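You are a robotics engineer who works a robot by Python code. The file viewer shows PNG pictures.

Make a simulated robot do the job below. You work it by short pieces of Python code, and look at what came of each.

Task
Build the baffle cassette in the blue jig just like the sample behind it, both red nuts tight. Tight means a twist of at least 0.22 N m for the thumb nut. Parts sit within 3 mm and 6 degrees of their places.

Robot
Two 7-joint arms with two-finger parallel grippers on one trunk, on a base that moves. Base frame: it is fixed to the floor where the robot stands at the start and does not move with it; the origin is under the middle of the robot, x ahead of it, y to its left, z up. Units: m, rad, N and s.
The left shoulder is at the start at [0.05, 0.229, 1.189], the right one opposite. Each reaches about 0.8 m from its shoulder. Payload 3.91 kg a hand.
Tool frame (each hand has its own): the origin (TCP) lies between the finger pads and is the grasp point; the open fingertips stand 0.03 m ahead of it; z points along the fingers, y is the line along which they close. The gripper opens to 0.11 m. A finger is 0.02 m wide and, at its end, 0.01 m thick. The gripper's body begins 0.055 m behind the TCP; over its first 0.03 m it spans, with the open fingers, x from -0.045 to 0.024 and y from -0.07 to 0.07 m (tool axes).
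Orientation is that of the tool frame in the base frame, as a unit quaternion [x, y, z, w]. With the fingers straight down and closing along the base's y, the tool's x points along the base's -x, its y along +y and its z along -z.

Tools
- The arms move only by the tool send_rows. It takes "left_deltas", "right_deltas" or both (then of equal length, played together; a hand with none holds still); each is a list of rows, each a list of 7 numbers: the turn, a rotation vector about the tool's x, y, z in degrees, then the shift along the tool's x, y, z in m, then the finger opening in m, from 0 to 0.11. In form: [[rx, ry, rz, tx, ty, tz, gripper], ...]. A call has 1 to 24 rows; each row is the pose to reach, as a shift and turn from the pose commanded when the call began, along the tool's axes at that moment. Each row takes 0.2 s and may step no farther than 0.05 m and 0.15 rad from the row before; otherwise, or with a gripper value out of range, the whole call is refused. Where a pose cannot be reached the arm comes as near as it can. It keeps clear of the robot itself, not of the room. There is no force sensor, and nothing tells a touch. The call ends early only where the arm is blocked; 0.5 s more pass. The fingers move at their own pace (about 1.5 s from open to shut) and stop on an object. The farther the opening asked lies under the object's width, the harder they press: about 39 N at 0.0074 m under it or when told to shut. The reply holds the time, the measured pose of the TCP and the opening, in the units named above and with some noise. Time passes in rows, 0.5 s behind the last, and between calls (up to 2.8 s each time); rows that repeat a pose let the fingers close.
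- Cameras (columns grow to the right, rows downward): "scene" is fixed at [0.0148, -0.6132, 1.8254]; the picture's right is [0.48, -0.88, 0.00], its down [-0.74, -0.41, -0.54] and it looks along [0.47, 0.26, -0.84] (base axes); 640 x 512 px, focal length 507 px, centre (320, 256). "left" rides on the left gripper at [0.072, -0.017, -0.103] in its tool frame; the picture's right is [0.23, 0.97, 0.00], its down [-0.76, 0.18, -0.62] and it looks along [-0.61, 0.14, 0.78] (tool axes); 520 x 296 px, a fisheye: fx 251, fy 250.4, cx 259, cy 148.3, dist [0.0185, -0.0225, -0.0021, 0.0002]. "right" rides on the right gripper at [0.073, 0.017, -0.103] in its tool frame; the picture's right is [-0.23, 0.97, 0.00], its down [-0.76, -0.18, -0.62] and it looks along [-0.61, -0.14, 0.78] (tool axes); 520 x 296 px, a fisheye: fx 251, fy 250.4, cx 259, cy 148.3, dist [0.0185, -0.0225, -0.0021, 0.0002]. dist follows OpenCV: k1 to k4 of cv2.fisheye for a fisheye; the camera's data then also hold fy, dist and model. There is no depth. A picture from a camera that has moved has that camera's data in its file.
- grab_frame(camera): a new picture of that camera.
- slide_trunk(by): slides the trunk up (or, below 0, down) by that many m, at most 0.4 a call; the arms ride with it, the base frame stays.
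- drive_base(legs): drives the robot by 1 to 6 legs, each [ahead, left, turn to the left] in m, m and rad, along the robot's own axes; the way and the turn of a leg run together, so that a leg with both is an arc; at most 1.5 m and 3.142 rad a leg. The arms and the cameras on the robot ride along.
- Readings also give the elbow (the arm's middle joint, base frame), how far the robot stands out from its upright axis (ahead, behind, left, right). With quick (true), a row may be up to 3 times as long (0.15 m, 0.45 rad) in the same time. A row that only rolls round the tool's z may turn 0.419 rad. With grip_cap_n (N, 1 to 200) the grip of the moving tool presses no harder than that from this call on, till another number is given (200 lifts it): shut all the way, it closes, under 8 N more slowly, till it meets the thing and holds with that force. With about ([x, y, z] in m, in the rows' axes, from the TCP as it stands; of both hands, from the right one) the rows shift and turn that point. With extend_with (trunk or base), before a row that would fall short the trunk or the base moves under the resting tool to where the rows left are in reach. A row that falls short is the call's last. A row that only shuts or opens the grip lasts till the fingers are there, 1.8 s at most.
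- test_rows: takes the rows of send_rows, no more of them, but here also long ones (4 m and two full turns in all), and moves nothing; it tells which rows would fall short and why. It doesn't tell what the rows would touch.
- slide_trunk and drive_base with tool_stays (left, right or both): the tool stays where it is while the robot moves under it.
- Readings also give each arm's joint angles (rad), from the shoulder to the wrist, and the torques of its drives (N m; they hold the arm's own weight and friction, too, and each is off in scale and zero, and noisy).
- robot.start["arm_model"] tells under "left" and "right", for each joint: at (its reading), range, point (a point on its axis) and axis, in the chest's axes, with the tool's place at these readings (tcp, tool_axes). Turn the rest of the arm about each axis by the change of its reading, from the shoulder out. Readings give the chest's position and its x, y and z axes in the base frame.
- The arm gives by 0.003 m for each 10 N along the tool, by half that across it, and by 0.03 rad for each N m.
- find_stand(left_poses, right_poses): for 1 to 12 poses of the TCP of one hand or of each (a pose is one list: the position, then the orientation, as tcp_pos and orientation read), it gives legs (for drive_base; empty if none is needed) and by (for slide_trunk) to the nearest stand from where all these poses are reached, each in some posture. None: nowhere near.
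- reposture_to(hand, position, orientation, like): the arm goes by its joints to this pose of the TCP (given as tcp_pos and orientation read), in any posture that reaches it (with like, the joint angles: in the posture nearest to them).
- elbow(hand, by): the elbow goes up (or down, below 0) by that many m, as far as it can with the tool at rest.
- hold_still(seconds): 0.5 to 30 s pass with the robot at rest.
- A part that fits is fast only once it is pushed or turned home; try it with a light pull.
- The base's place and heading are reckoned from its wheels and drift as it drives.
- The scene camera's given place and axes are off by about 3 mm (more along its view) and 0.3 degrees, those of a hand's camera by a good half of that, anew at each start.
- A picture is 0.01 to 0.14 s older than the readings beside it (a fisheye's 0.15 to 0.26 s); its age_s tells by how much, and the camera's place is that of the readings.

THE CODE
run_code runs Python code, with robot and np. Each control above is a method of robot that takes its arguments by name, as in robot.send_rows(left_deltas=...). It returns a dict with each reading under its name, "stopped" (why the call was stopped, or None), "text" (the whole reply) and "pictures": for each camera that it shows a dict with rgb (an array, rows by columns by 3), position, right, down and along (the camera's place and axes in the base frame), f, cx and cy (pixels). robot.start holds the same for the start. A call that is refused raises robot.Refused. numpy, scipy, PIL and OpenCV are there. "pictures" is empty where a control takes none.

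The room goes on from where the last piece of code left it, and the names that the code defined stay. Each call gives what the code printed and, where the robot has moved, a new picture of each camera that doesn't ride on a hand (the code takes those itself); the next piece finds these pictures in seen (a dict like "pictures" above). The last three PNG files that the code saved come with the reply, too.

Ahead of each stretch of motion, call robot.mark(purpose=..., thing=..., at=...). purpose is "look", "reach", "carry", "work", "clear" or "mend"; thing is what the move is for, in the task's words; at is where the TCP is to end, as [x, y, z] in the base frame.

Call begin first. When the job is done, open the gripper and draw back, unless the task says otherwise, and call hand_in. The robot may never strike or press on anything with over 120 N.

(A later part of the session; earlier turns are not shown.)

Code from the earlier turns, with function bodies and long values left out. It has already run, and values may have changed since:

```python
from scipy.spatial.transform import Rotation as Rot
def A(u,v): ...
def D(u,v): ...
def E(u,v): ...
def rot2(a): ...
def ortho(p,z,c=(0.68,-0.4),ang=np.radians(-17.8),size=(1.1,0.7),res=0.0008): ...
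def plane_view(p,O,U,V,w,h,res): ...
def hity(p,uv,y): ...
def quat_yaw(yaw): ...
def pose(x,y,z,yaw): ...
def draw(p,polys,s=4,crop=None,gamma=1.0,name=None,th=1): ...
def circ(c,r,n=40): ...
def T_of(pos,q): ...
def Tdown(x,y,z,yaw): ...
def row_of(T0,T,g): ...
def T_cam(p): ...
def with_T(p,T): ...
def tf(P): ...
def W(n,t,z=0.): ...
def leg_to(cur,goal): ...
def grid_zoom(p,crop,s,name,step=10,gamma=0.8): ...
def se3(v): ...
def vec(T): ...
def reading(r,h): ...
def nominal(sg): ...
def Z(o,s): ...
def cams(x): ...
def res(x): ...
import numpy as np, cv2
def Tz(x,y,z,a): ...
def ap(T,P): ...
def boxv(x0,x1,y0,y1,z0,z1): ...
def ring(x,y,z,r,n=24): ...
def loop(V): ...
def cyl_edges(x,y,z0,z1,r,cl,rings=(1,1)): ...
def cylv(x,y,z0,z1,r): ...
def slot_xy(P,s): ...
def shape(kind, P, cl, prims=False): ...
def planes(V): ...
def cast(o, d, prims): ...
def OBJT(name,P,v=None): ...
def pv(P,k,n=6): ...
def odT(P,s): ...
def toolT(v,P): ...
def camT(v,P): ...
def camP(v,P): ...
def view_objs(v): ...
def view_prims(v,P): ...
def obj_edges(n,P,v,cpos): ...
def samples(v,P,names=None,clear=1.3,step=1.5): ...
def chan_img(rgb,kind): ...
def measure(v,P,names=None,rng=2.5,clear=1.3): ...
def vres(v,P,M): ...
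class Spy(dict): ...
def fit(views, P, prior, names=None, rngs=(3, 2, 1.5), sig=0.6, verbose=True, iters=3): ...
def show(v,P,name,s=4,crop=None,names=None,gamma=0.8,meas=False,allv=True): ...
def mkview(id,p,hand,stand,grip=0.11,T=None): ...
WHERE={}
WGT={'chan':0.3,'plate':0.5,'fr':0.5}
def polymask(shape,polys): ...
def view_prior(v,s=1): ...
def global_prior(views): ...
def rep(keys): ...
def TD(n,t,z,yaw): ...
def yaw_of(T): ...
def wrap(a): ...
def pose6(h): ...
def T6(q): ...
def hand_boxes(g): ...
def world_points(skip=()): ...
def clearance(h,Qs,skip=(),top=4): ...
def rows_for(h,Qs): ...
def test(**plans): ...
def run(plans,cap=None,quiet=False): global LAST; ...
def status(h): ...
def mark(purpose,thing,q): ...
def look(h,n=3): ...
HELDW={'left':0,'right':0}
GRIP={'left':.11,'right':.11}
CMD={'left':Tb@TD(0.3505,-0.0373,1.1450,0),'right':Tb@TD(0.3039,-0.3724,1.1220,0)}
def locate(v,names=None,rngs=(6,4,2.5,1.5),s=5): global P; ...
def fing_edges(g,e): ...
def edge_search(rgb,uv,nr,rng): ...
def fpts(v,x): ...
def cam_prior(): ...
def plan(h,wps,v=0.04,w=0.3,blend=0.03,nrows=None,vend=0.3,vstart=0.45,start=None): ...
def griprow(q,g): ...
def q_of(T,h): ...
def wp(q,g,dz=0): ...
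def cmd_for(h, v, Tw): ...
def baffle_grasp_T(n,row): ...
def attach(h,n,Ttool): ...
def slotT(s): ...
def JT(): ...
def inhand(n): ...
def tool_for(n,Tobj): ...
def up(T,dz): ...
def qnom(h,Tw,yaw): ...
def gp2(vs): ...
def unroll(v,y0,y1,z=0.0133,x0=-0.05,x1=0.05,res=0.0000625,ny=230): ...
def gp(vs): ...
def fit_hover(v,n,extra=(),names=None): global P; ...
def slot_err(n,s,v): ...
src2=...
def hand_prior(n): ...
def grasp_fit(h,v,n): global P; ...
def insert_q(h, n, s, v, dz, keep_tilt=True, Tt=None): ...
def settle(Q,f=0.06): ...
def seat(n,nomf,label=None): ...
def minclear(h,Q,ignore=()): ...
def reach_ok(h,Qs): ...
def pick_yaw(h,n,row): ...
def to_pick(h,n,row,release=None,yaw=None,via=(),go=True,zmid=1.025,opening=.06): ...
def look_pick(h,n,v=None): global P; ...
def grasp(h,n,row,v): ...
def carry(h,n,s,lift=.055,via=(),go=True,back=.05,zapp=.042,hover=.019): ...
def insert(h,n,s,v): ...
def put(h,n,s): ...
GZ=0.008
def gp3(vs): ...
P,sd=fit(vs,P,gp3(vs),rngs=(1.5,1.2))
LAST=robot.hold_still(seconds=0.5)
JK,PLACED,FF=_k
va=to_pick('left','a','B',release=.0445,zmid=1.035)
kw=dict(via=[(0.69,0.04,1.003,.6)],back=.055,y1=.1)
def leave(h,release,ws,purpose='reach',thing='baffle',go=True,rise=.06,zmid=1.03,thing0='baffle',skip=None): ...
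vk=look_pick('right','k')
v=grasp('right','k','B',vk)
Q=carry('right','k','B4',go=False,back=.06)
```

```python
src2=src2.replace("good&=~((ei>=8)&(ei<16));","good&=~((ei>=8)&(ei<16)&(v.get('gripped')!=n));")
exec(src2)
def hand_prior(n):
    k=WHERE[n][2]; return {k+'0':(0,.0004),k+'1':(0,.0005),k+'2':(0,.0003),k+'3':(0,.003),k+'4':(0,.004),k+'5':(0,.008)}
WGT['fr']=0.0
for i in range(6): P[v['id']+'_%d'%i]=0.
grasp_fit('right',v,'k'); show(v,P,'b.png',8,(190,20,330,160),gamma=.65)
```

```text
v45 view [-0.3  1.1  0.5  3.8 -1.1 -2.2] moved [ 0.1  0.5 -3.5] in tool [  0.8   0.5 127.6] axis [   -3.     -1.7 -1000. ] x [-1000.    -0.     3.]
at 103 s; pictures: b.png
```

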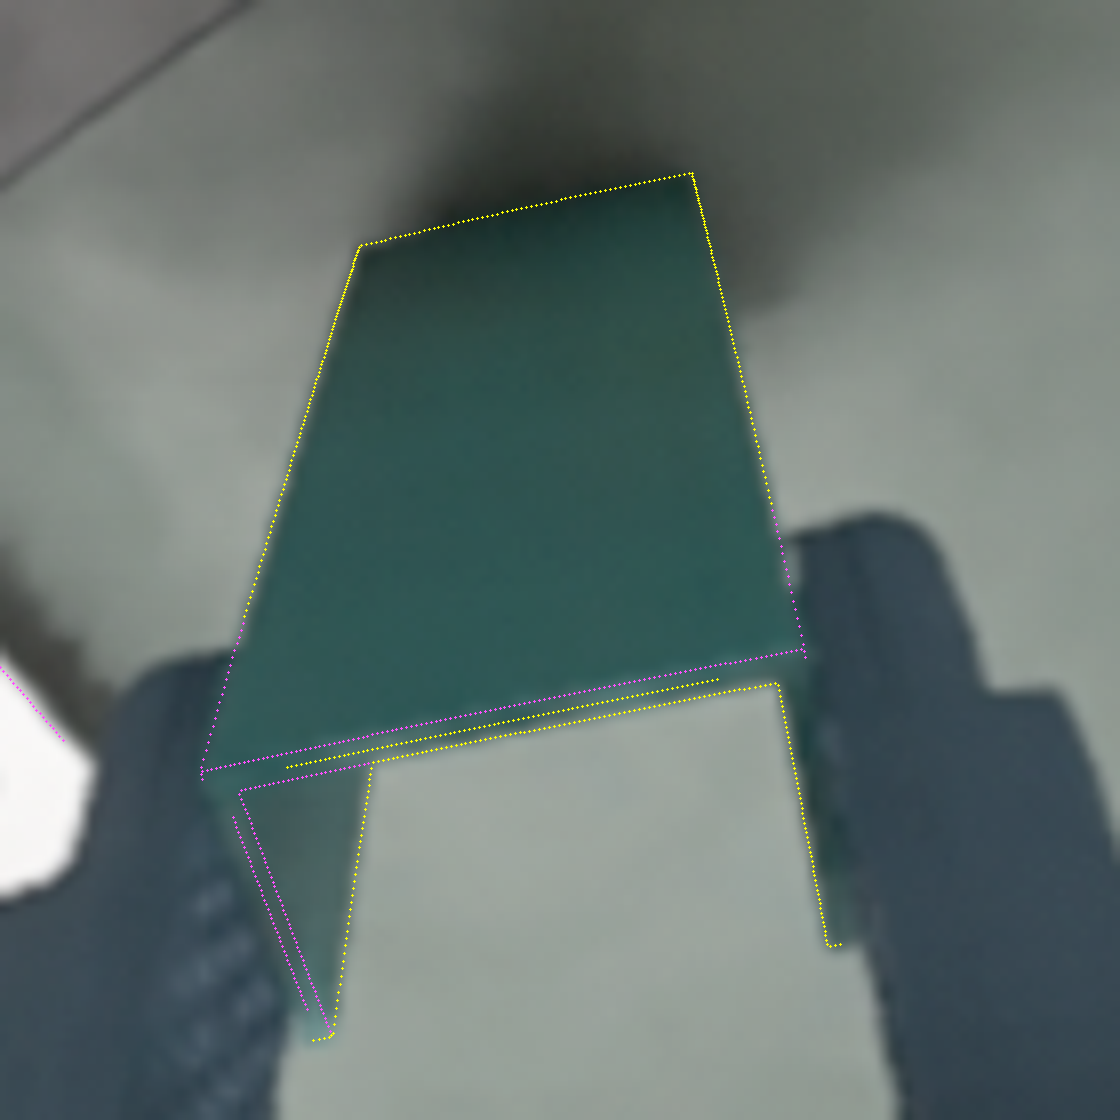

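```python
v=carry('right','k','B4',back=.06)
show(v,P,'a.png',6,(130,0,390,170))
```

```text
carry k B4 11 rows [('finger', 'h', 6.1, 10), ('held', 'd', 7.3, 8), ('held', 'g', 7.9, 10)]
right t=105.2 cmd [ 0.6351 -0.242   0.9794 -3.1379  0.0016  0.0046] err mm [-1.5 -1.1 -0.5] mrad(F) [ 1.  4. -0.] grip 0.0392 q [1.333, 0.681, -1.367, 2.08, -1.698, 1.707, 1.365] tau [11.99, -0.12, 5.11, 0.9, -0.08, -0.1, -0.02] elb [ 0.557 -0.527  1.129] chest z 1.1861
v46 pose offset [ 0.5 -0.2  0.  -1.9 -1.9 -2.4]
k B4 slot error mm/mrad [ 1.5  0.2 19.   1.4 -7.1  2.3]
at 105 s; pictures: scene, a.png
```

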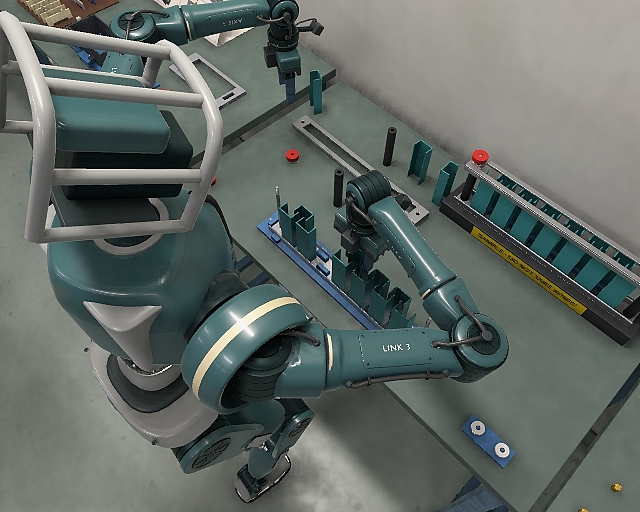

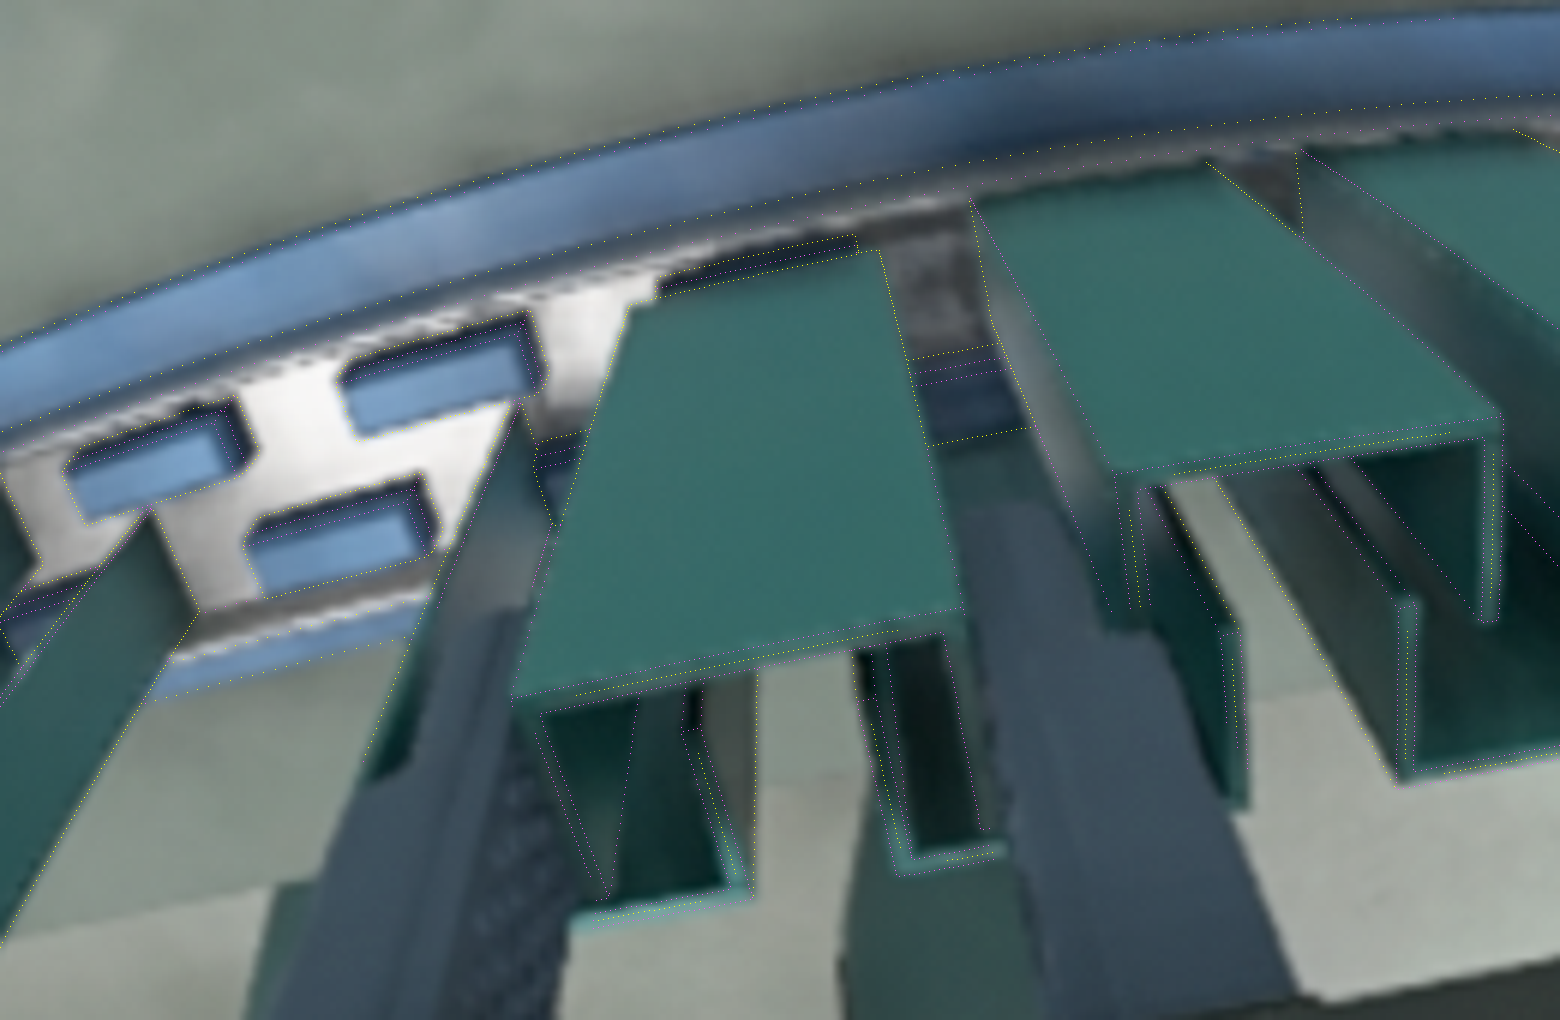

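```python
v=insert('right','k','B4',v); im1=show(v,P,'a.png',5,(130,0,390,170))
put('right','k','B4')
def spacer_T(n,yaw): return TD(P[n+'x'],P[n+'y'],P['zt']+P['spH']+GZ,yaw)
q=qnom('right',up(spacer_T('s1',-np.pi),.05),-np.pi)
leave('right',.046,[(q[0],q[1],1.03,q[3],.045),wp(q,.045)],thing='spacer')
v=look_pick('right','s1'); show(v,P,'b.png',3)
```

```text
right t=106.5 cmd [ 0.636  -0.2419  0.9609 -3.1395  0.0026 -0.0003] err mm [-1.7 -0.8  0.4] mrad(F) [-3.  2.  3.] grip 0.0392 q [1.302, 0.681, -1.391, 2.075, -1.749, 1.677, 1.36] tau [12.49, -0.25, 5.27, 1.34, -0.5, -0.11, 0.05] elb [ 0.555 -0.532  1.124] chest z 1.1861
v47 pose offset [ 1.2  0.9  0.   0.6 -1.  -2.2]
k B4 slot error mm/mrad [-0.9  0.4  1.   0.7  0.8  2.7]
held residual 0.16
leave 11 rows [('finger', 'h', 3.0, 0), ('finger', 'g', 8.8, 0), ('finger', 'd', 9.1, 0)]
right t=109.6 cmd [ 0.7801 -0.0363  0.9968 -3.1416  0.      0.    ] err mm [-0.6 -0.6  0.3] mrad(F) [ 0. -2.  5.] grip 0.0447 q [1.511, -0.14, -1.464, 0.923, -1.689, 1.625, 1.049] tau [15.8, -0.05, 4.25, 1.16, -0.13, -0.09, 0.01] elb [ 0.614 -0.288  1.173] chest z 1.1891
v48 view [ 0.1  1.8  0.4  0.7 -3.  -0.5] s1 moved [0.6 0.1 0. ] pts 119 med 0.10
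at 110 s; pictures: scene, a.png, b.png
```

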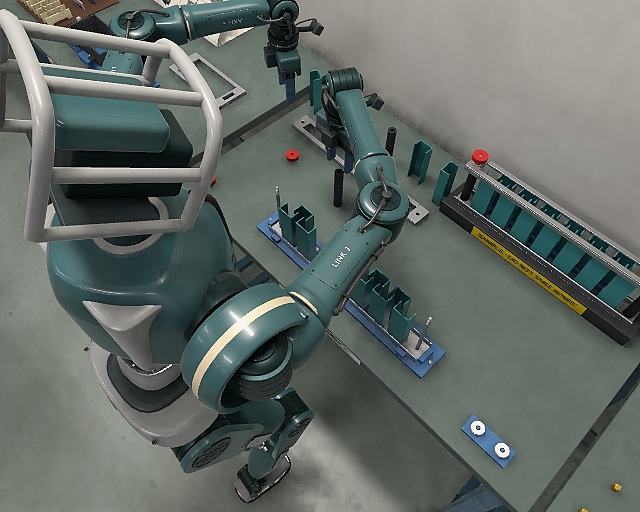

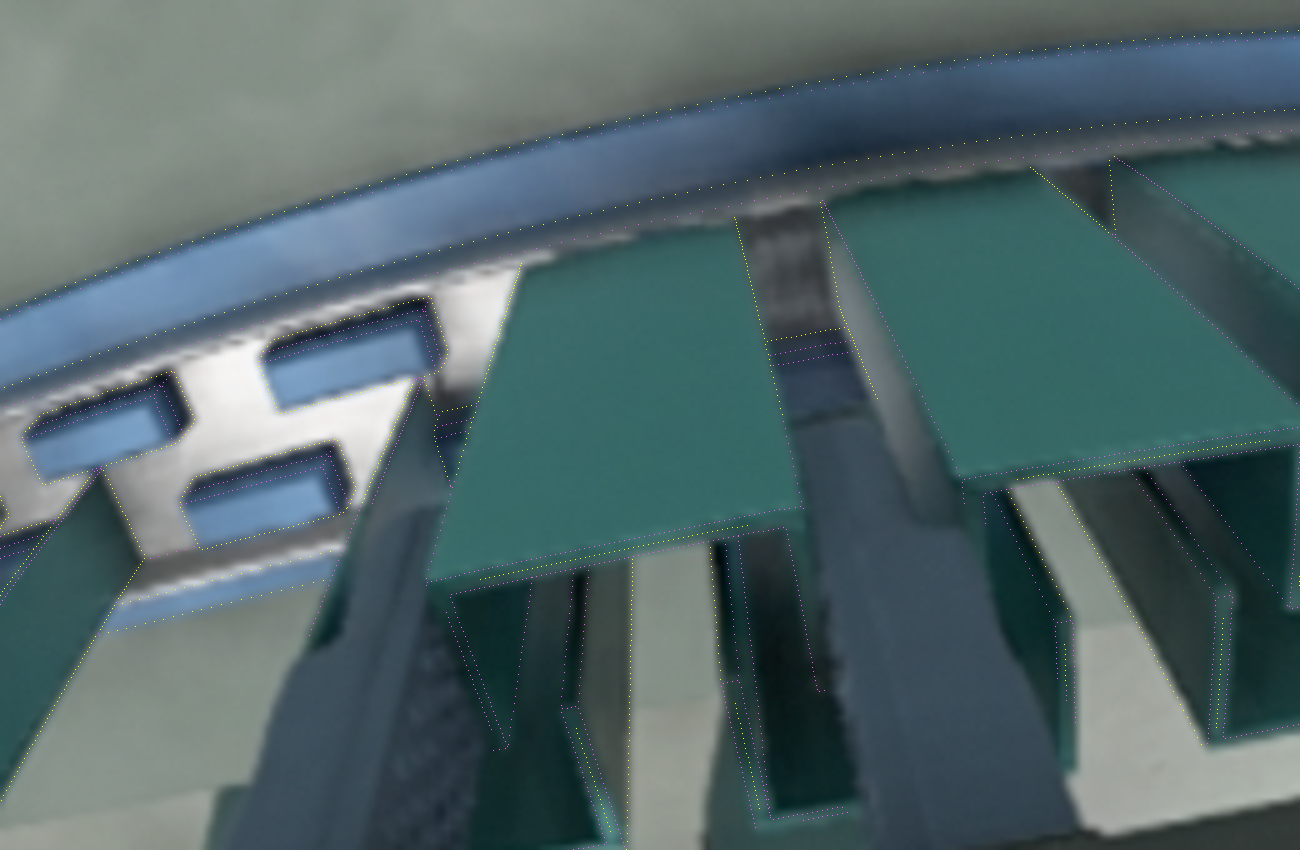

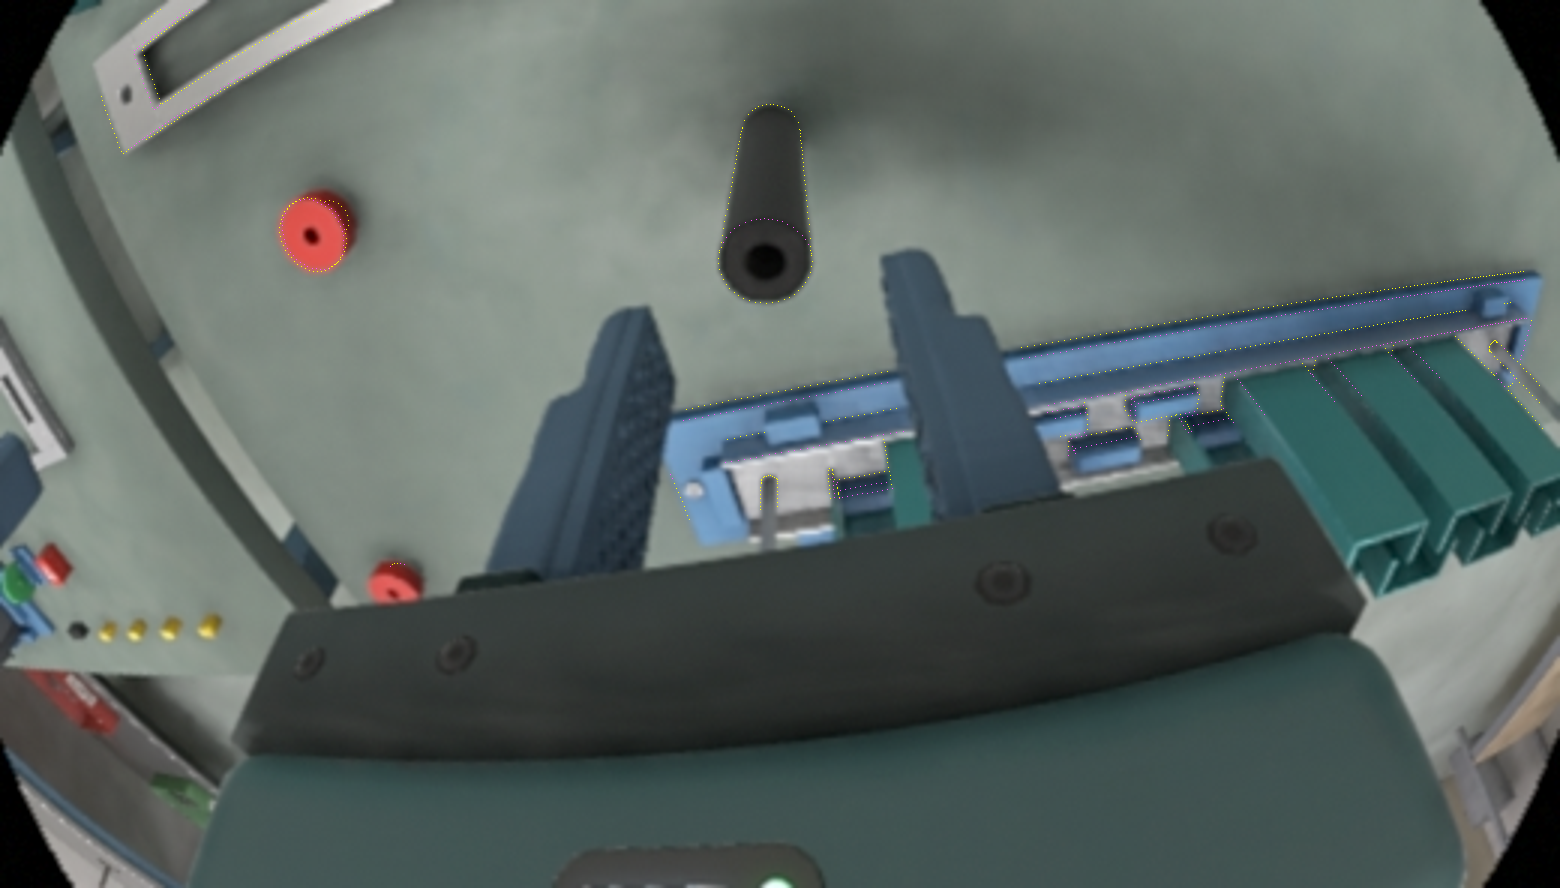

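```python
def grasp_any(h,n,T,v,gclose,wrange,thing,dz=.03,cap=None):
    q=cmd_for(h,v,T);q[4:6]=np.clip(q[4:6]*.5,-.006,.006);g=GRIP[h];q0=pose6(h)
    assert np.linalg.norm((q-q0)[:2])<.009 and abs(q[3]-q0[3])<.3,q-q0
    Q=plan(h,[wp(q,g,dz),wp(q,g)],v=.025,blend=.012);print('grasp',np.round((q-q0)*1e3,1),minclear(h,Q));reach_ok(h,Q)
    mark('reach',thing,q);run({h:np.r_[Q,griprow(Q,gclose)]},cap=cap)
    w=LAST[h+'_gripper_width'];assert wrange[0]<w<wrange[1],w
    v=look(h);grasp_fit(h,v,n);HELDW[h]=w;return v
def studT(sg,z): return lambda P: Tz(0,sg*P['sY'],z(P) if callable(z) else z,0)
def stud_target(h,n,sg,z,yaw):
    # pose of the held round part on the stud's axis, with the tool at this yaw
    Tt=TD(0,0,0,yaw)@inhand(n); a=np.arctan2(Tt[1,0],Tt[0,0]); p=ap(JT(),[0,sg*P['sY'],z]); return Tz(*p,a)
def stud_err(n,sg,v):
    T=np.linalg.inv(JT()@Tz(0,sg*P['sY'],0,0))@OBJT(n,P,v); print(n,'on stud: xy mm',np.round(T[:2,3]*1e3,2),'bottom z %.1f (stud top %.1f)'%(T[2,3]*1e3,P['sZ']*1e3),'axis mrad',np.round(T[:2,2]*1e3,1)); return T
v=grasp_any('right','s1',spacer_T('s1',-np.pi),v,.0165,(.019,.023),'spacer')
show(v,P,'a.png',8,(190,20,330,160),gamma=.65)
q=qnom('right',tool_for('s1',stud_target('right','s1',-1,P['sZ']+.007,-np.pi)),-np.pi)+FF[('right',1)]*[1,1,0,0,1,1];q0=pose6('right');g=GRIP['right']
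Q=settle(plan('right',[(q0[0],q0[1],q0[2]+.07,q0[3],g),(q[0]+.06,q[1]+.06,q[2]+.015,q[3],g),wp(q,g,.015),wp(q,g)]))
print(len(Q),minclear('right',Q),FF);reach_ok('right',Q)
```

```text
grasp [  1.1   1.5 -50.6  -5.2  -0.9  -0.5] [('finger', 's1', 10.2, 3), ('body', 's1', 62.4, 3), ('cam', 's1', 99.6, 3)]
right t=111.9 cmd [ 0.7811 -0.0348  0.9462 -3.1468 -0.0009 -0.0005] err mm [-0.5 -1.   0.2] mrad(F) [ 3. -1.  1.] grip 0.0204 q [1.429, -0.152, -1.513, 0.892, -1.73, 1.541, 1.044] tau [15.96, -0.84, 4.46, 0.98, -0.07, -0.04, 0.02] elb [ 0.613 -0.284  1.148] chest z 1.1891
v49 view [-0.7  1.1  1.4 -1.5  0.6 -2.4] moved [0.2 0.3 0. ] in tool [  0.6   0.5 126.5] axis [    3.    -1. -1000.] x [1000.   -2.    3.]
16 [('held', 'studs', 7.0, 15), ('held', 'i', 36.8, 15), ('held', 'j', 48.2, 12)] {('right', 1): array([ 0.0007, -0.    , -0.    , -0.001 ,  0.0006, -0.0019]), ('left', 1): array([ 0.0002,  0.0017, -0.0013, -0.0009,  0.0032, -0.0033])}
at 112 s; pictures: scene, a.png
```

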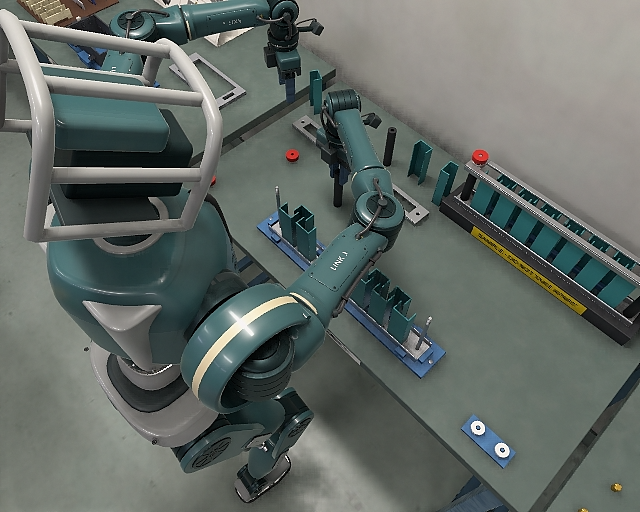

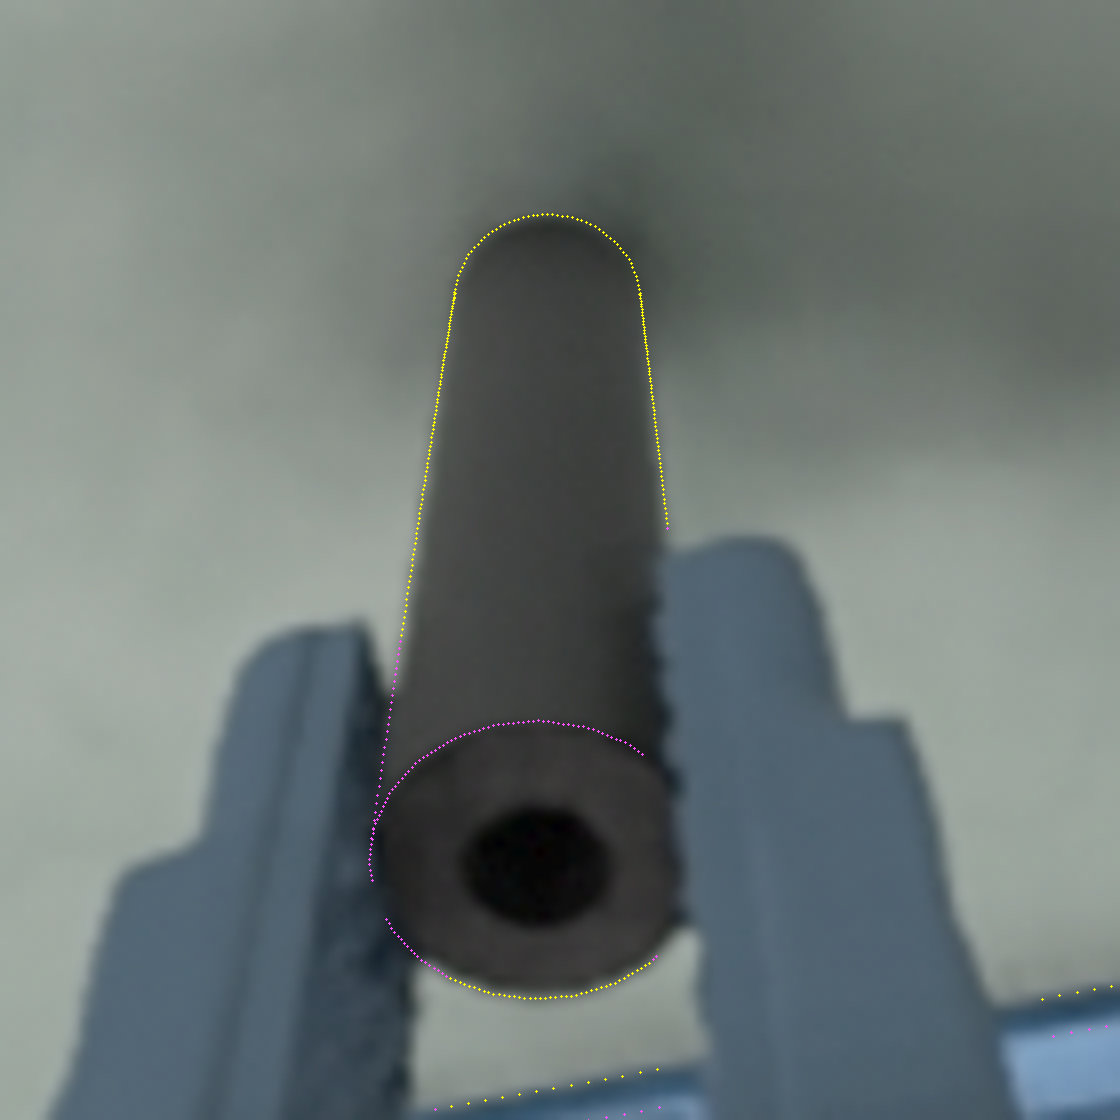

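```python
mark('carry','spacer',q);run(dict(right=Q))
v=look('right');fit_hover(v,'s1');stud_err('s1',-1,v)
show(v,P,'a.png',10,(190,0,350,110),gamma=.75);show(v,P,'b.png',3)
```

```text
right t=115.5 cmd [ 0.6259 -0.429   1.1108 -3.1416  0.0017 -0.0048] err mm [-0.6 -0.1  0.2] mrad(F) [ 1.  3. -3.] grip 0.0204 q [1.705, 1.239, -1.339, 2.08, -1.351, 1.857, 0.88] tau [9.59, -0.71, 5.07, -0.75, 0.04, 0.02, 0.03] elb [ 0.43  -0.637  1.211] chest z 1.1902
v50 view [ 1.  -0.9  1.6  0.2 -1.7 -0.6] in hand [-0.1  0.1  0.   1.8 -0.8  0. ]
s1 on stud: xy mm [0.67 1.47] bottom z 164.1 (stud top 158.2) axis mrad [ 3.9 -2.6]
at 115 s; pictures: scene, a.png, b.png
```

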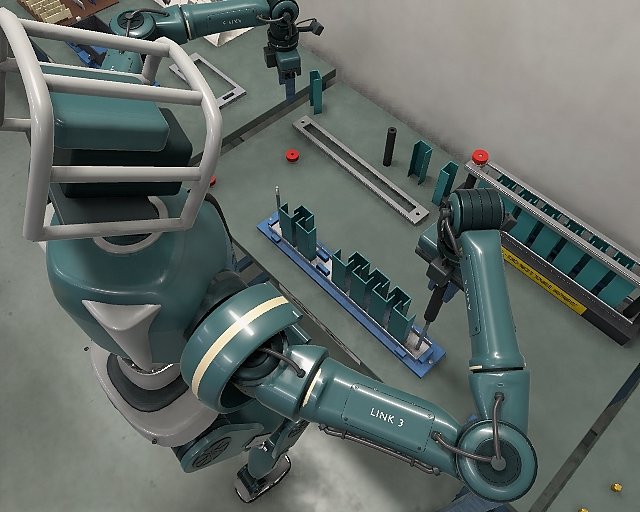

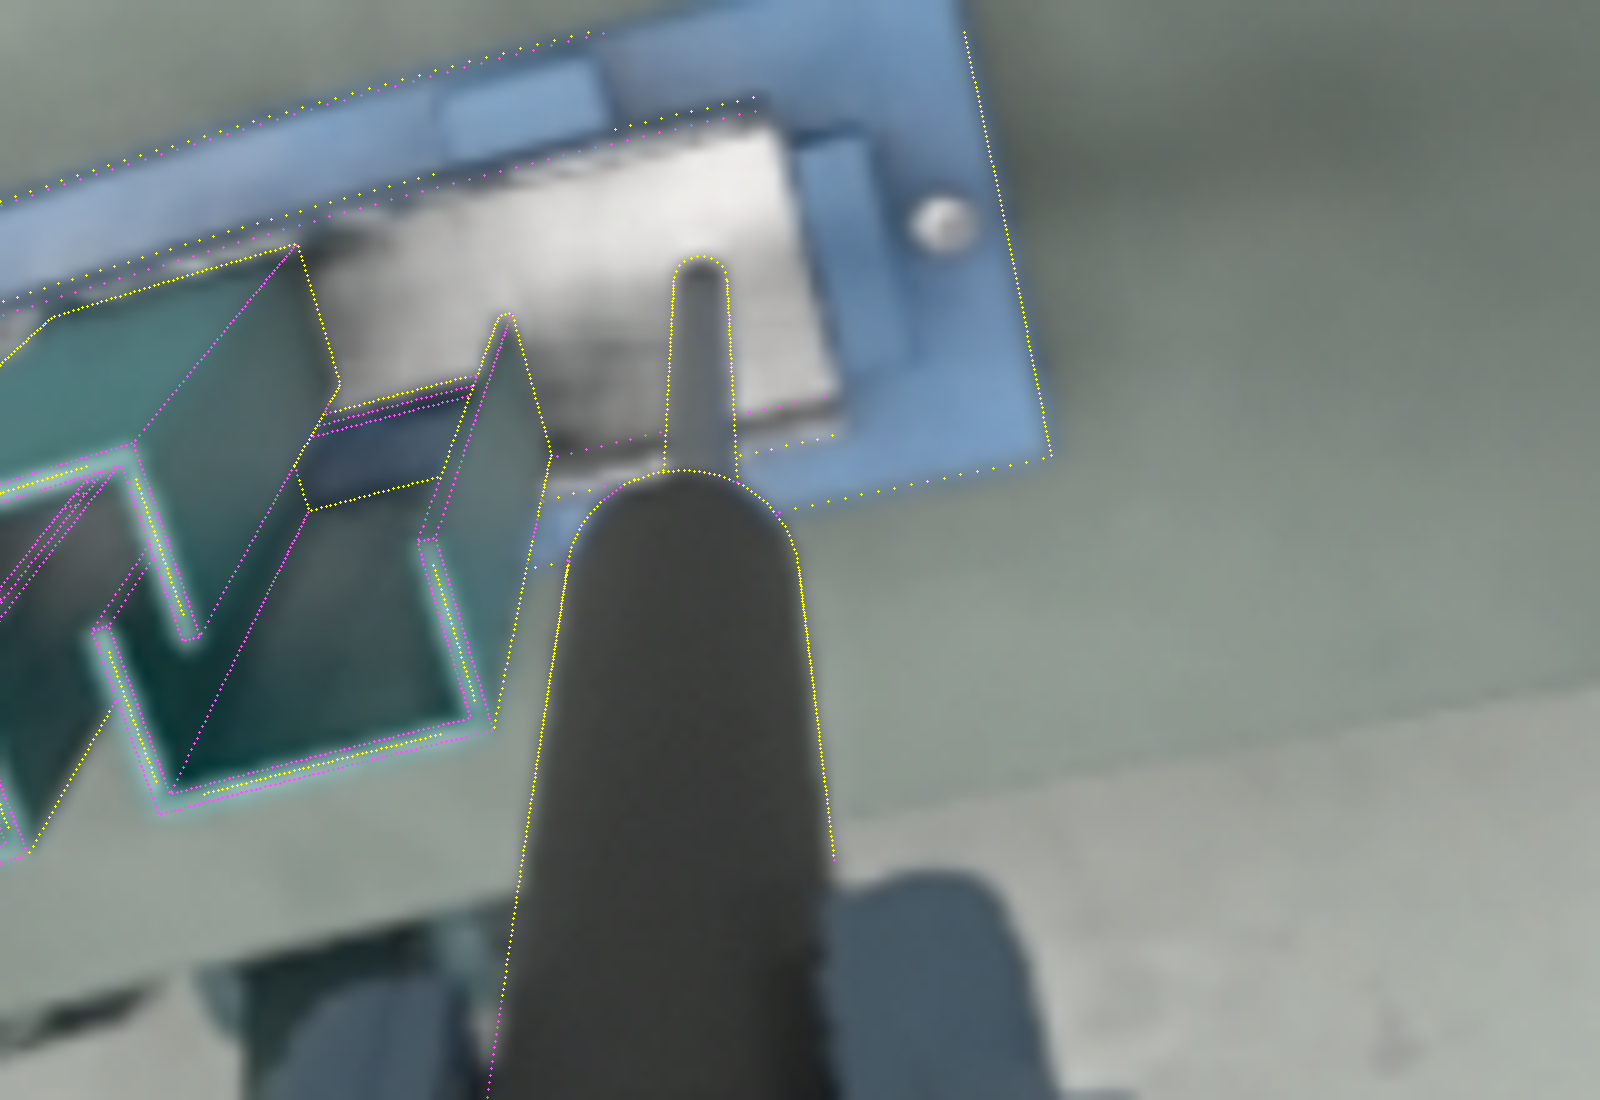

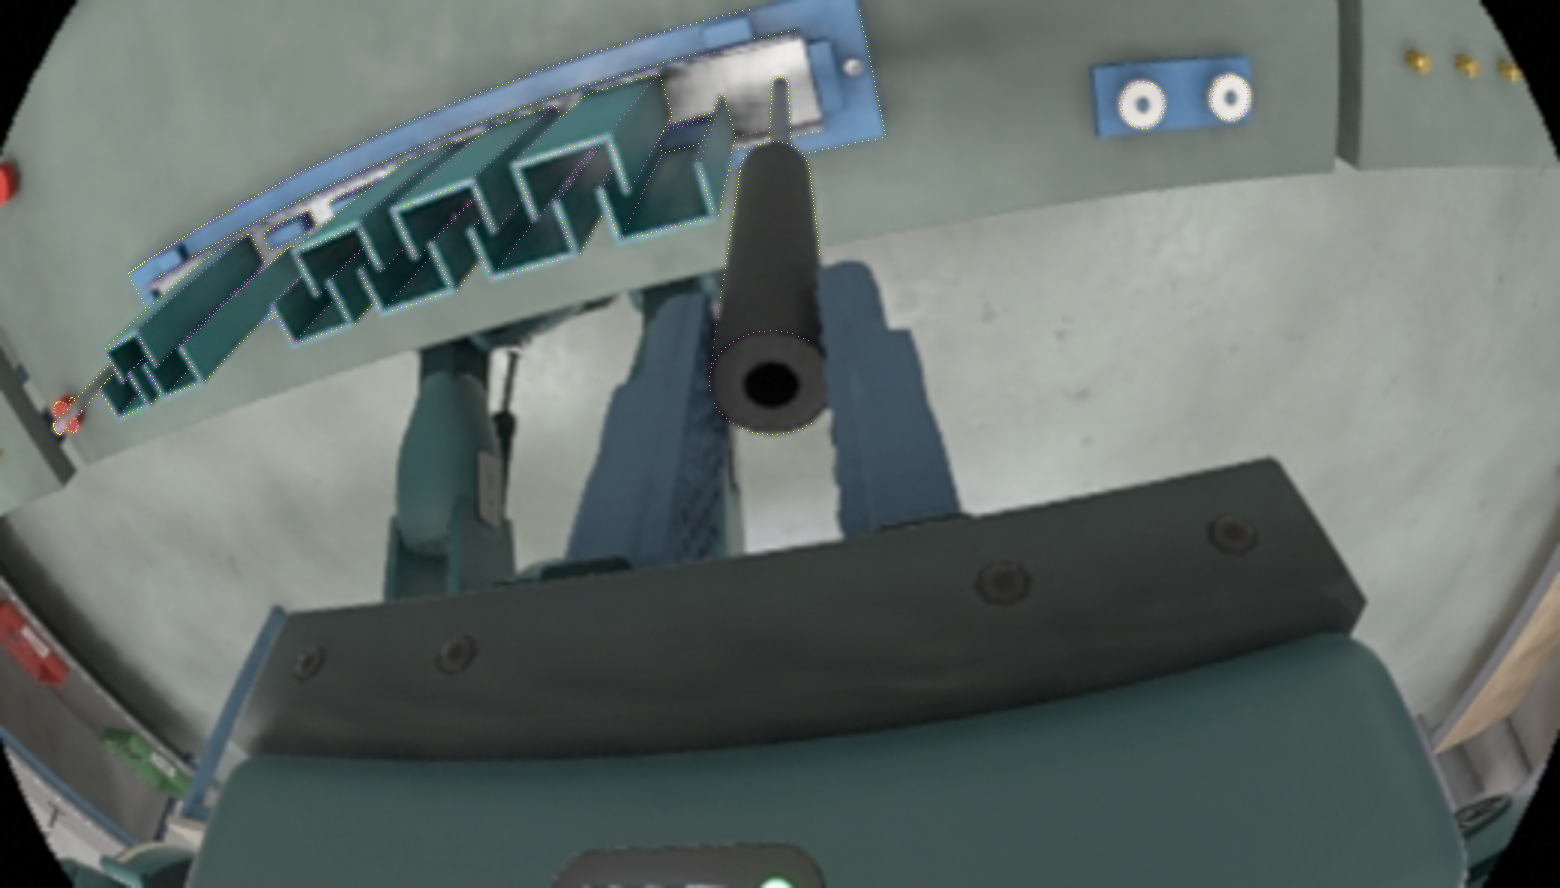

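```python
def onto_stud_q(h,n,sg,v,z,keep=.3):
    To=OBJT(n,P,v);Tt=stud_target(h,n,sg,z,yaw_of(toolT(v,P)))
    Tt[:3,:3]=Rot.from_rotvec(Rot.from_matrix(To[:3,:3]@Tt[:3,:3].T).as_rotvec()*[keep,keep,1]).as_matrix()@Tt[:3,:3]
    return cmd_for(h,v,tool_for(n,Tt))
q=onto_stud_q('right','s1',-1,v,P['sZ']);g=GRIP['right'];print((q-pose6('right'))*1e3)
Q=np.array([np.r_[q+[0,0,dz,0,0,0],g] for dz in(.004,.002,-.002,-.0075,-.008)]);reach_ok('right',Q)
run(dict(right=Q))
v=look('right');fit_hover(v,'s1');stud_err('s1',-1,v)
show(v,P,'a.png',8,(190,0,350,150),gamma=.75)
```

```text
[-1.0143 -1.2434 -5.9133  0.0026 -1.8088 -2.7543]
right t=116.7 cmd [ 0.6249 -0.4303  1.0969 -3.1416 -0.0002 -0.0076] err mm [ 0.7 -0.4 -0.8] mrad(F) [-4. -3. -5.] grip 0.0204 q [1.676, 1.258, -1.351, 2.105, -1.386, 1.824, 0.873] tau [8.55, -0.45, 4.97, -0.49, -0.03, -0.1, -0.03] elb [ 0.422 -0.636  1.209] chest z 1.1902
v51 view [ 0.7  0.5 -1.1  0.8 -3.4  0.1] in hand [-0.1  0.   0.   1.5 -0.7  0.1]
s1 on stud: xy mm [ 0.3  -1.39] bottom z 151.4 (stud top 158.2) axis mrad [-3.3  2.7]
at 117 s; pictures: scene, a.png
```

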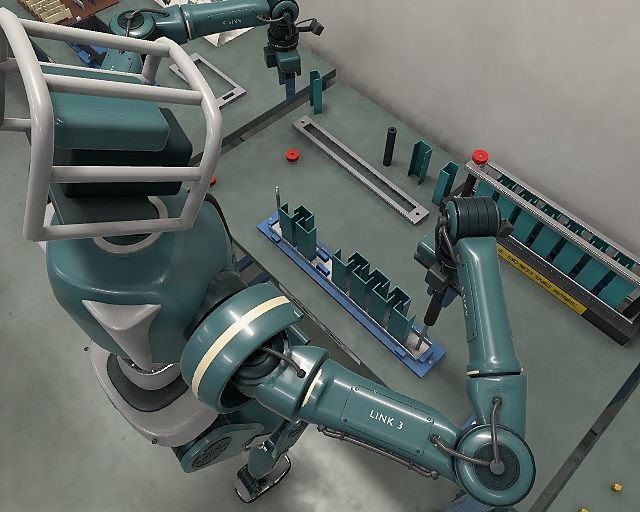

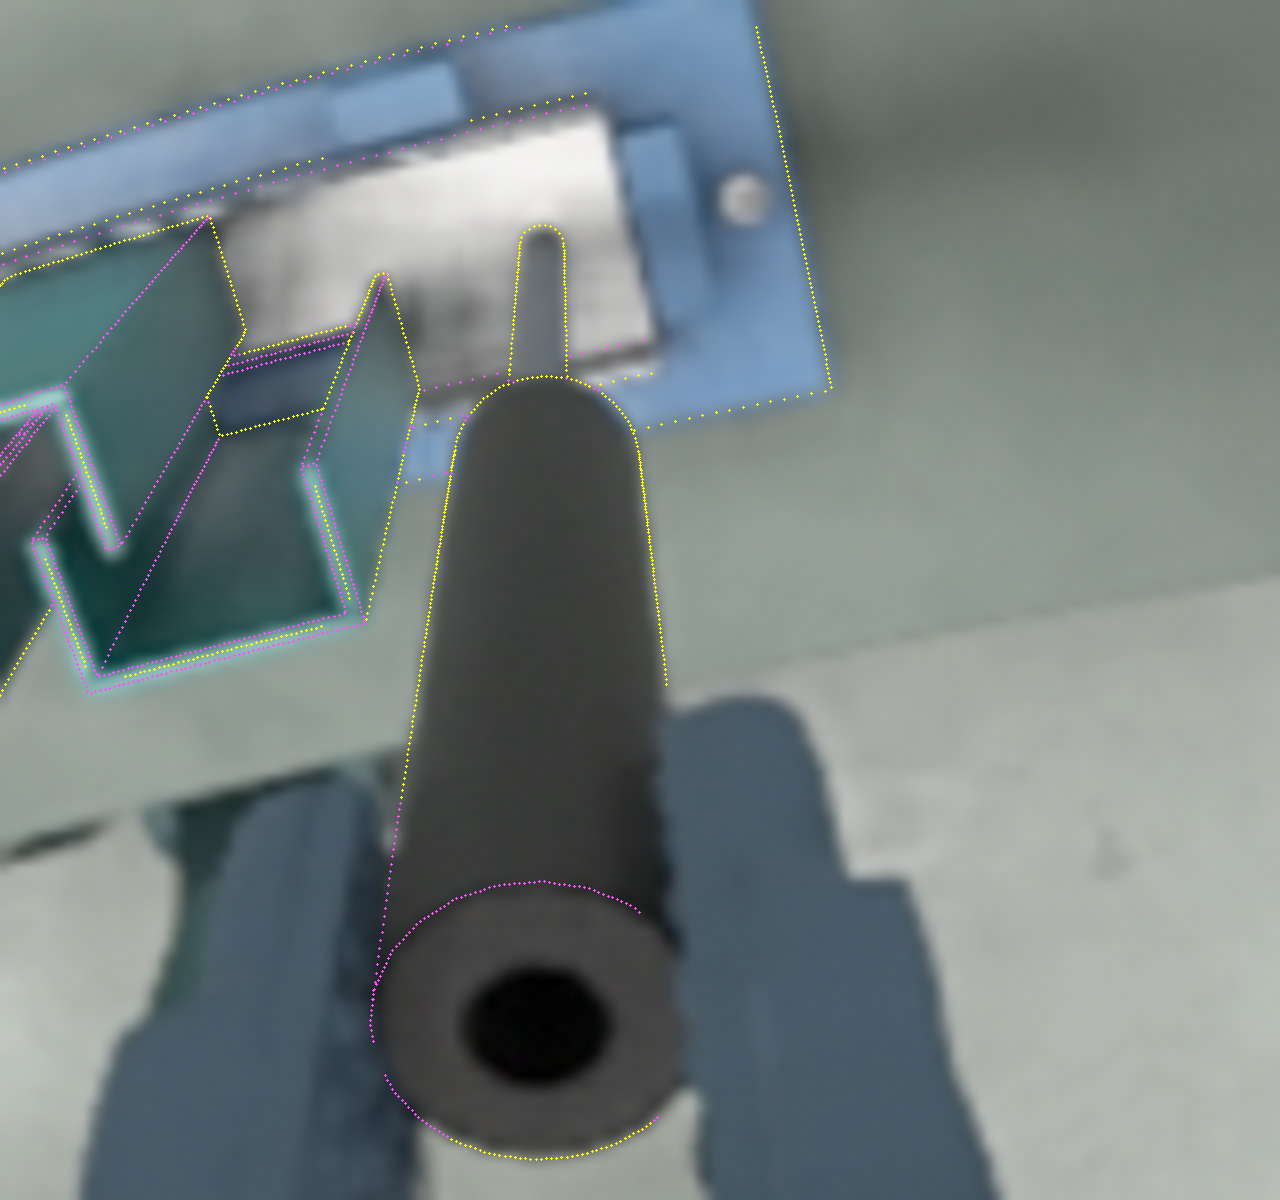

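```python
q=onto_stud_q('right','s1',-1,v,P['cZ']+.0005,keep=.5);print((q-pose6('right'))*1e3);q0=pose6('right')
Q=plan('right',[wp(q,g,q0[2]-q[2]-.012),wp(q,g,.004)],v=.02,blend=.005);Q=np.r_[Q,[np.r_[q+[0,0,.0007,0,0,0],g],np.r_[q,g]]]
print(len(Q),minclear('right',Q,('studs','chan','plate')));reach_ok('right',Q)
mark('carry','spacer',q);run(dict(right=Q))
v=look('right');fit_hover(v,'s1');stud_err('s1',-1,v)
show(v,P,'a.png',6,(130,0,390,200),gamma=.75)
```

```text
[  -0.0993    1.2184 -137.0376   -0.0032    1.3139    1.6635]
11 [('held', 'stops', 4.8, 10), ('finger', 'i', 5.5, 10), ('held', 'i', 17.3, 10)]
right t=119.2 cmd [ 0.6248 -0.4291  0.9599 -3.1416  0.0012 -0.0059] err mm [-0.8 -0.7  1.2] mrad(F) [-1.  2. -3.] grip 0.0204 q [1.419, 1.29, -1.548, 2.145, -1.676, 1.487, 0.859] tau [7.38, 0.14, 4.44, 1.44, 0.55, -0.12, 0.02] elb [ 0.411 -0.641  1.178] chest z 1.1917
v52 view [ 0.5 -0.5  0.6  0.6 -3.   0.9] in hand [-0.1  0.1  0.   1.5 -0.9  0.1]
s1 on stud: xy mm [-0.06  0.54] bottom z 14.5 (stud top 158.2) axis mrad [ 2.3 -1.7]
at 119 s; pictures: scene, a.png
```

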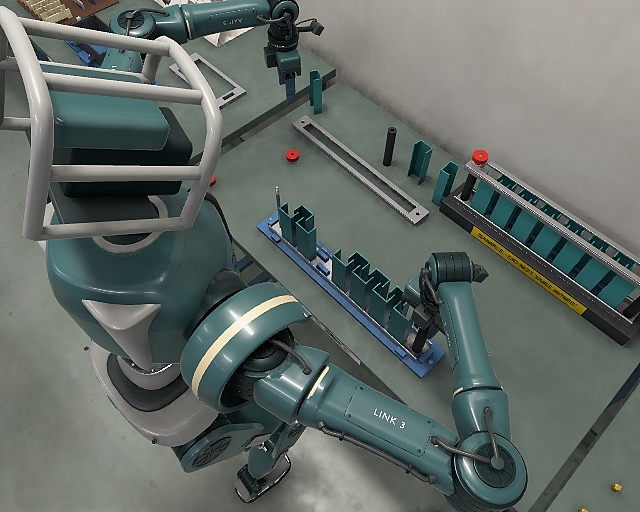

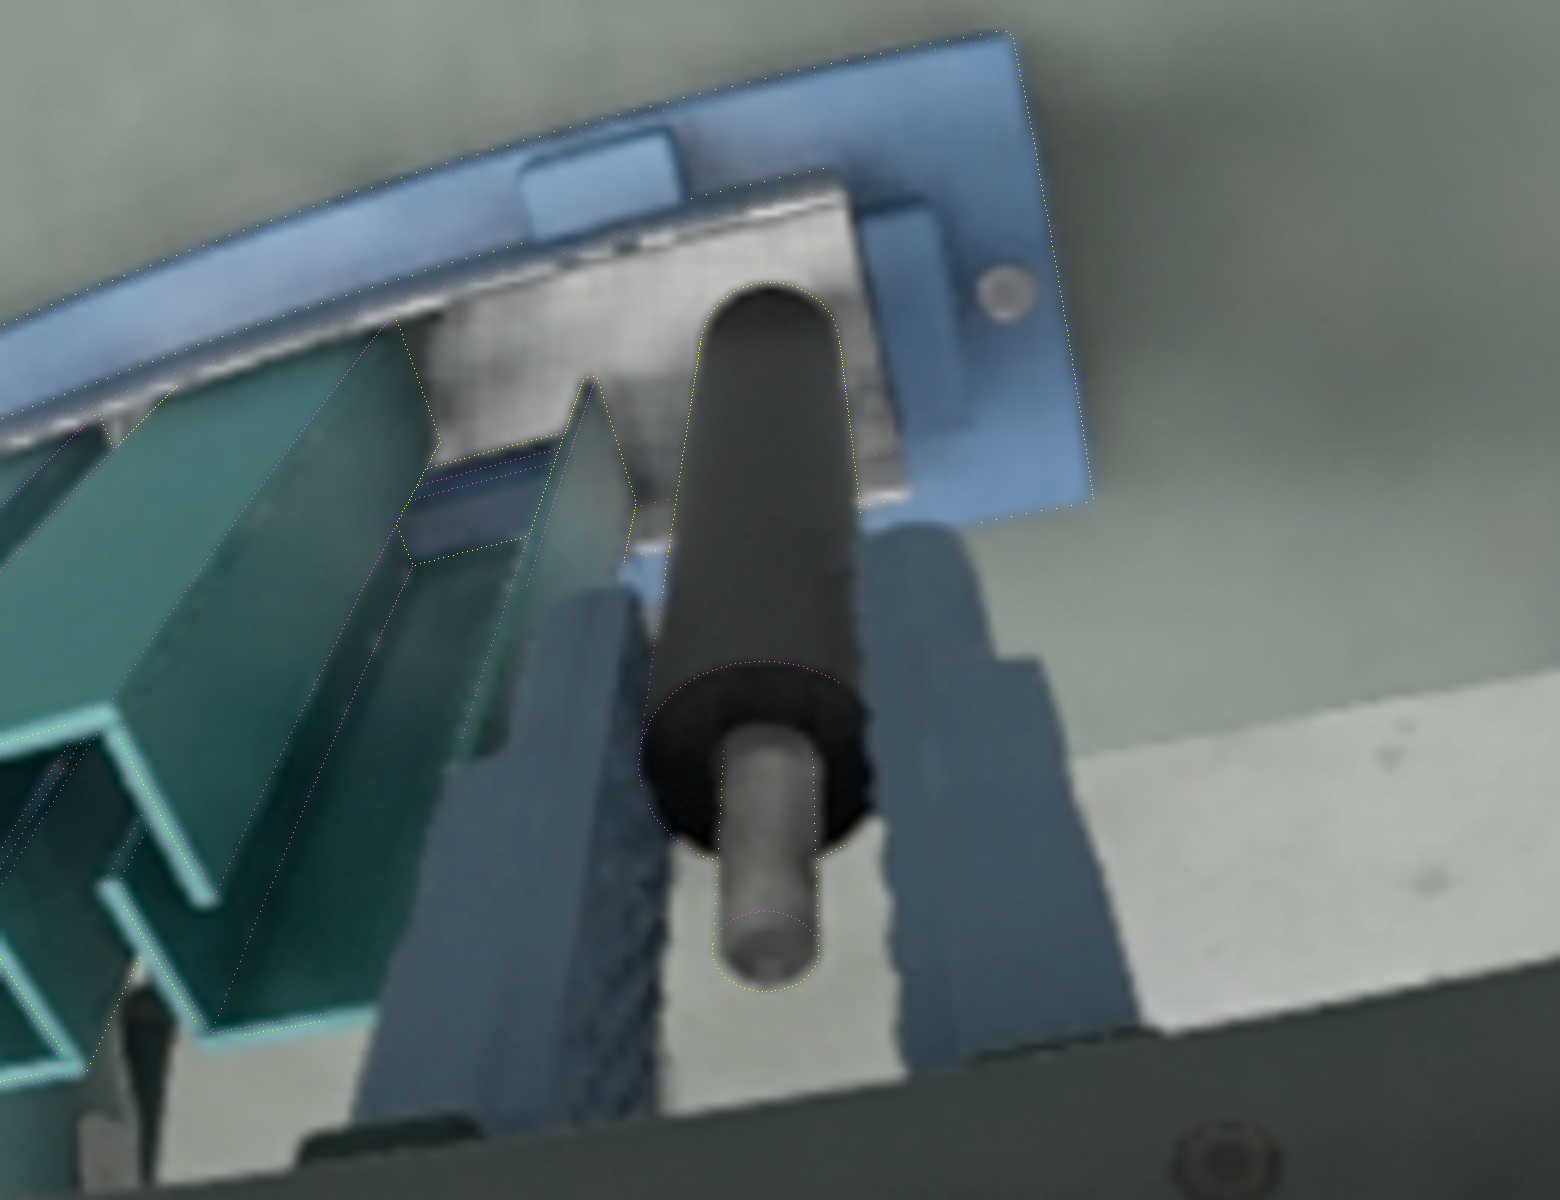

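```python
seat('s1',studT(-1,lambda P:P['cZ']),'studR')
off=np.array([0.368-0.2612,-0.078+0.1199,0])
def tq(h,lst):
    rows=[row_of(CMD[h],TD(*(np.array(p[:3])-off),p[3]),0.05) for p in lst]; print(h,robot.test_rows(**{h+'_deltas':rows})['text'])
ym=pick_yaw('right','m','F');yl=pick_yaw('right','l','B');ye=pick_yaw('left','e','B');print(ym,yl,ye)
F3=ap(JT(),[-.0095,P['pitch'],0]);B3=ap(JT(),[.0095,.5*P['pitch'],0]);B2=ap(JT(),[.0095,1.5*P['pitch'],0]);SL=ap(JT(),[0,P['sY'],0])
tq('right',[(P['mx'],P['my'],1.0,ym),(P['mx'],P['my'],.946,ym),(P['mx'],P['my'],1.0,ym),(F3[0]+.05,F3[1],1.0,-np.pi),(F3[0],F3[1],1.0,-np.pi),(F3[0],F3[1],.958,-np.pi),(F3[0],F3[1],1.03,-np.pi),(P['lx'],P['ly'],1.02,yl),(P['lx'],P['ly'],.946,yl),(P['lx'],P['ly'],1.0,yl),(B3[0],B3[1],1.0,-np.pi),(B3[0],B3[1],.958,-np.pi)])
tq('left',[(P['ex'],P['ey'],1.0,ye),(P['ex'],P['ey'],.946,ye),(B2[0],B2[1],1.0,np.pi),(B2[0],B2[1],.958,np.pi),(P['s2x'],P['s2y'],1.02,np.pi),(P['s2x'],P['s2y'],.946,np.pi),(SL[0],SL[1],1.13,np.pi),(SL[0],SL[1],1.0,np.pi),(SL[0],SL[1],.958,np.pi)])
```

```text
-4.604123281893562 -3.1812949111066686 2.6803181853261804
right every row is in reach
left every row is in reach
at 119 s; pictures: scene
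```

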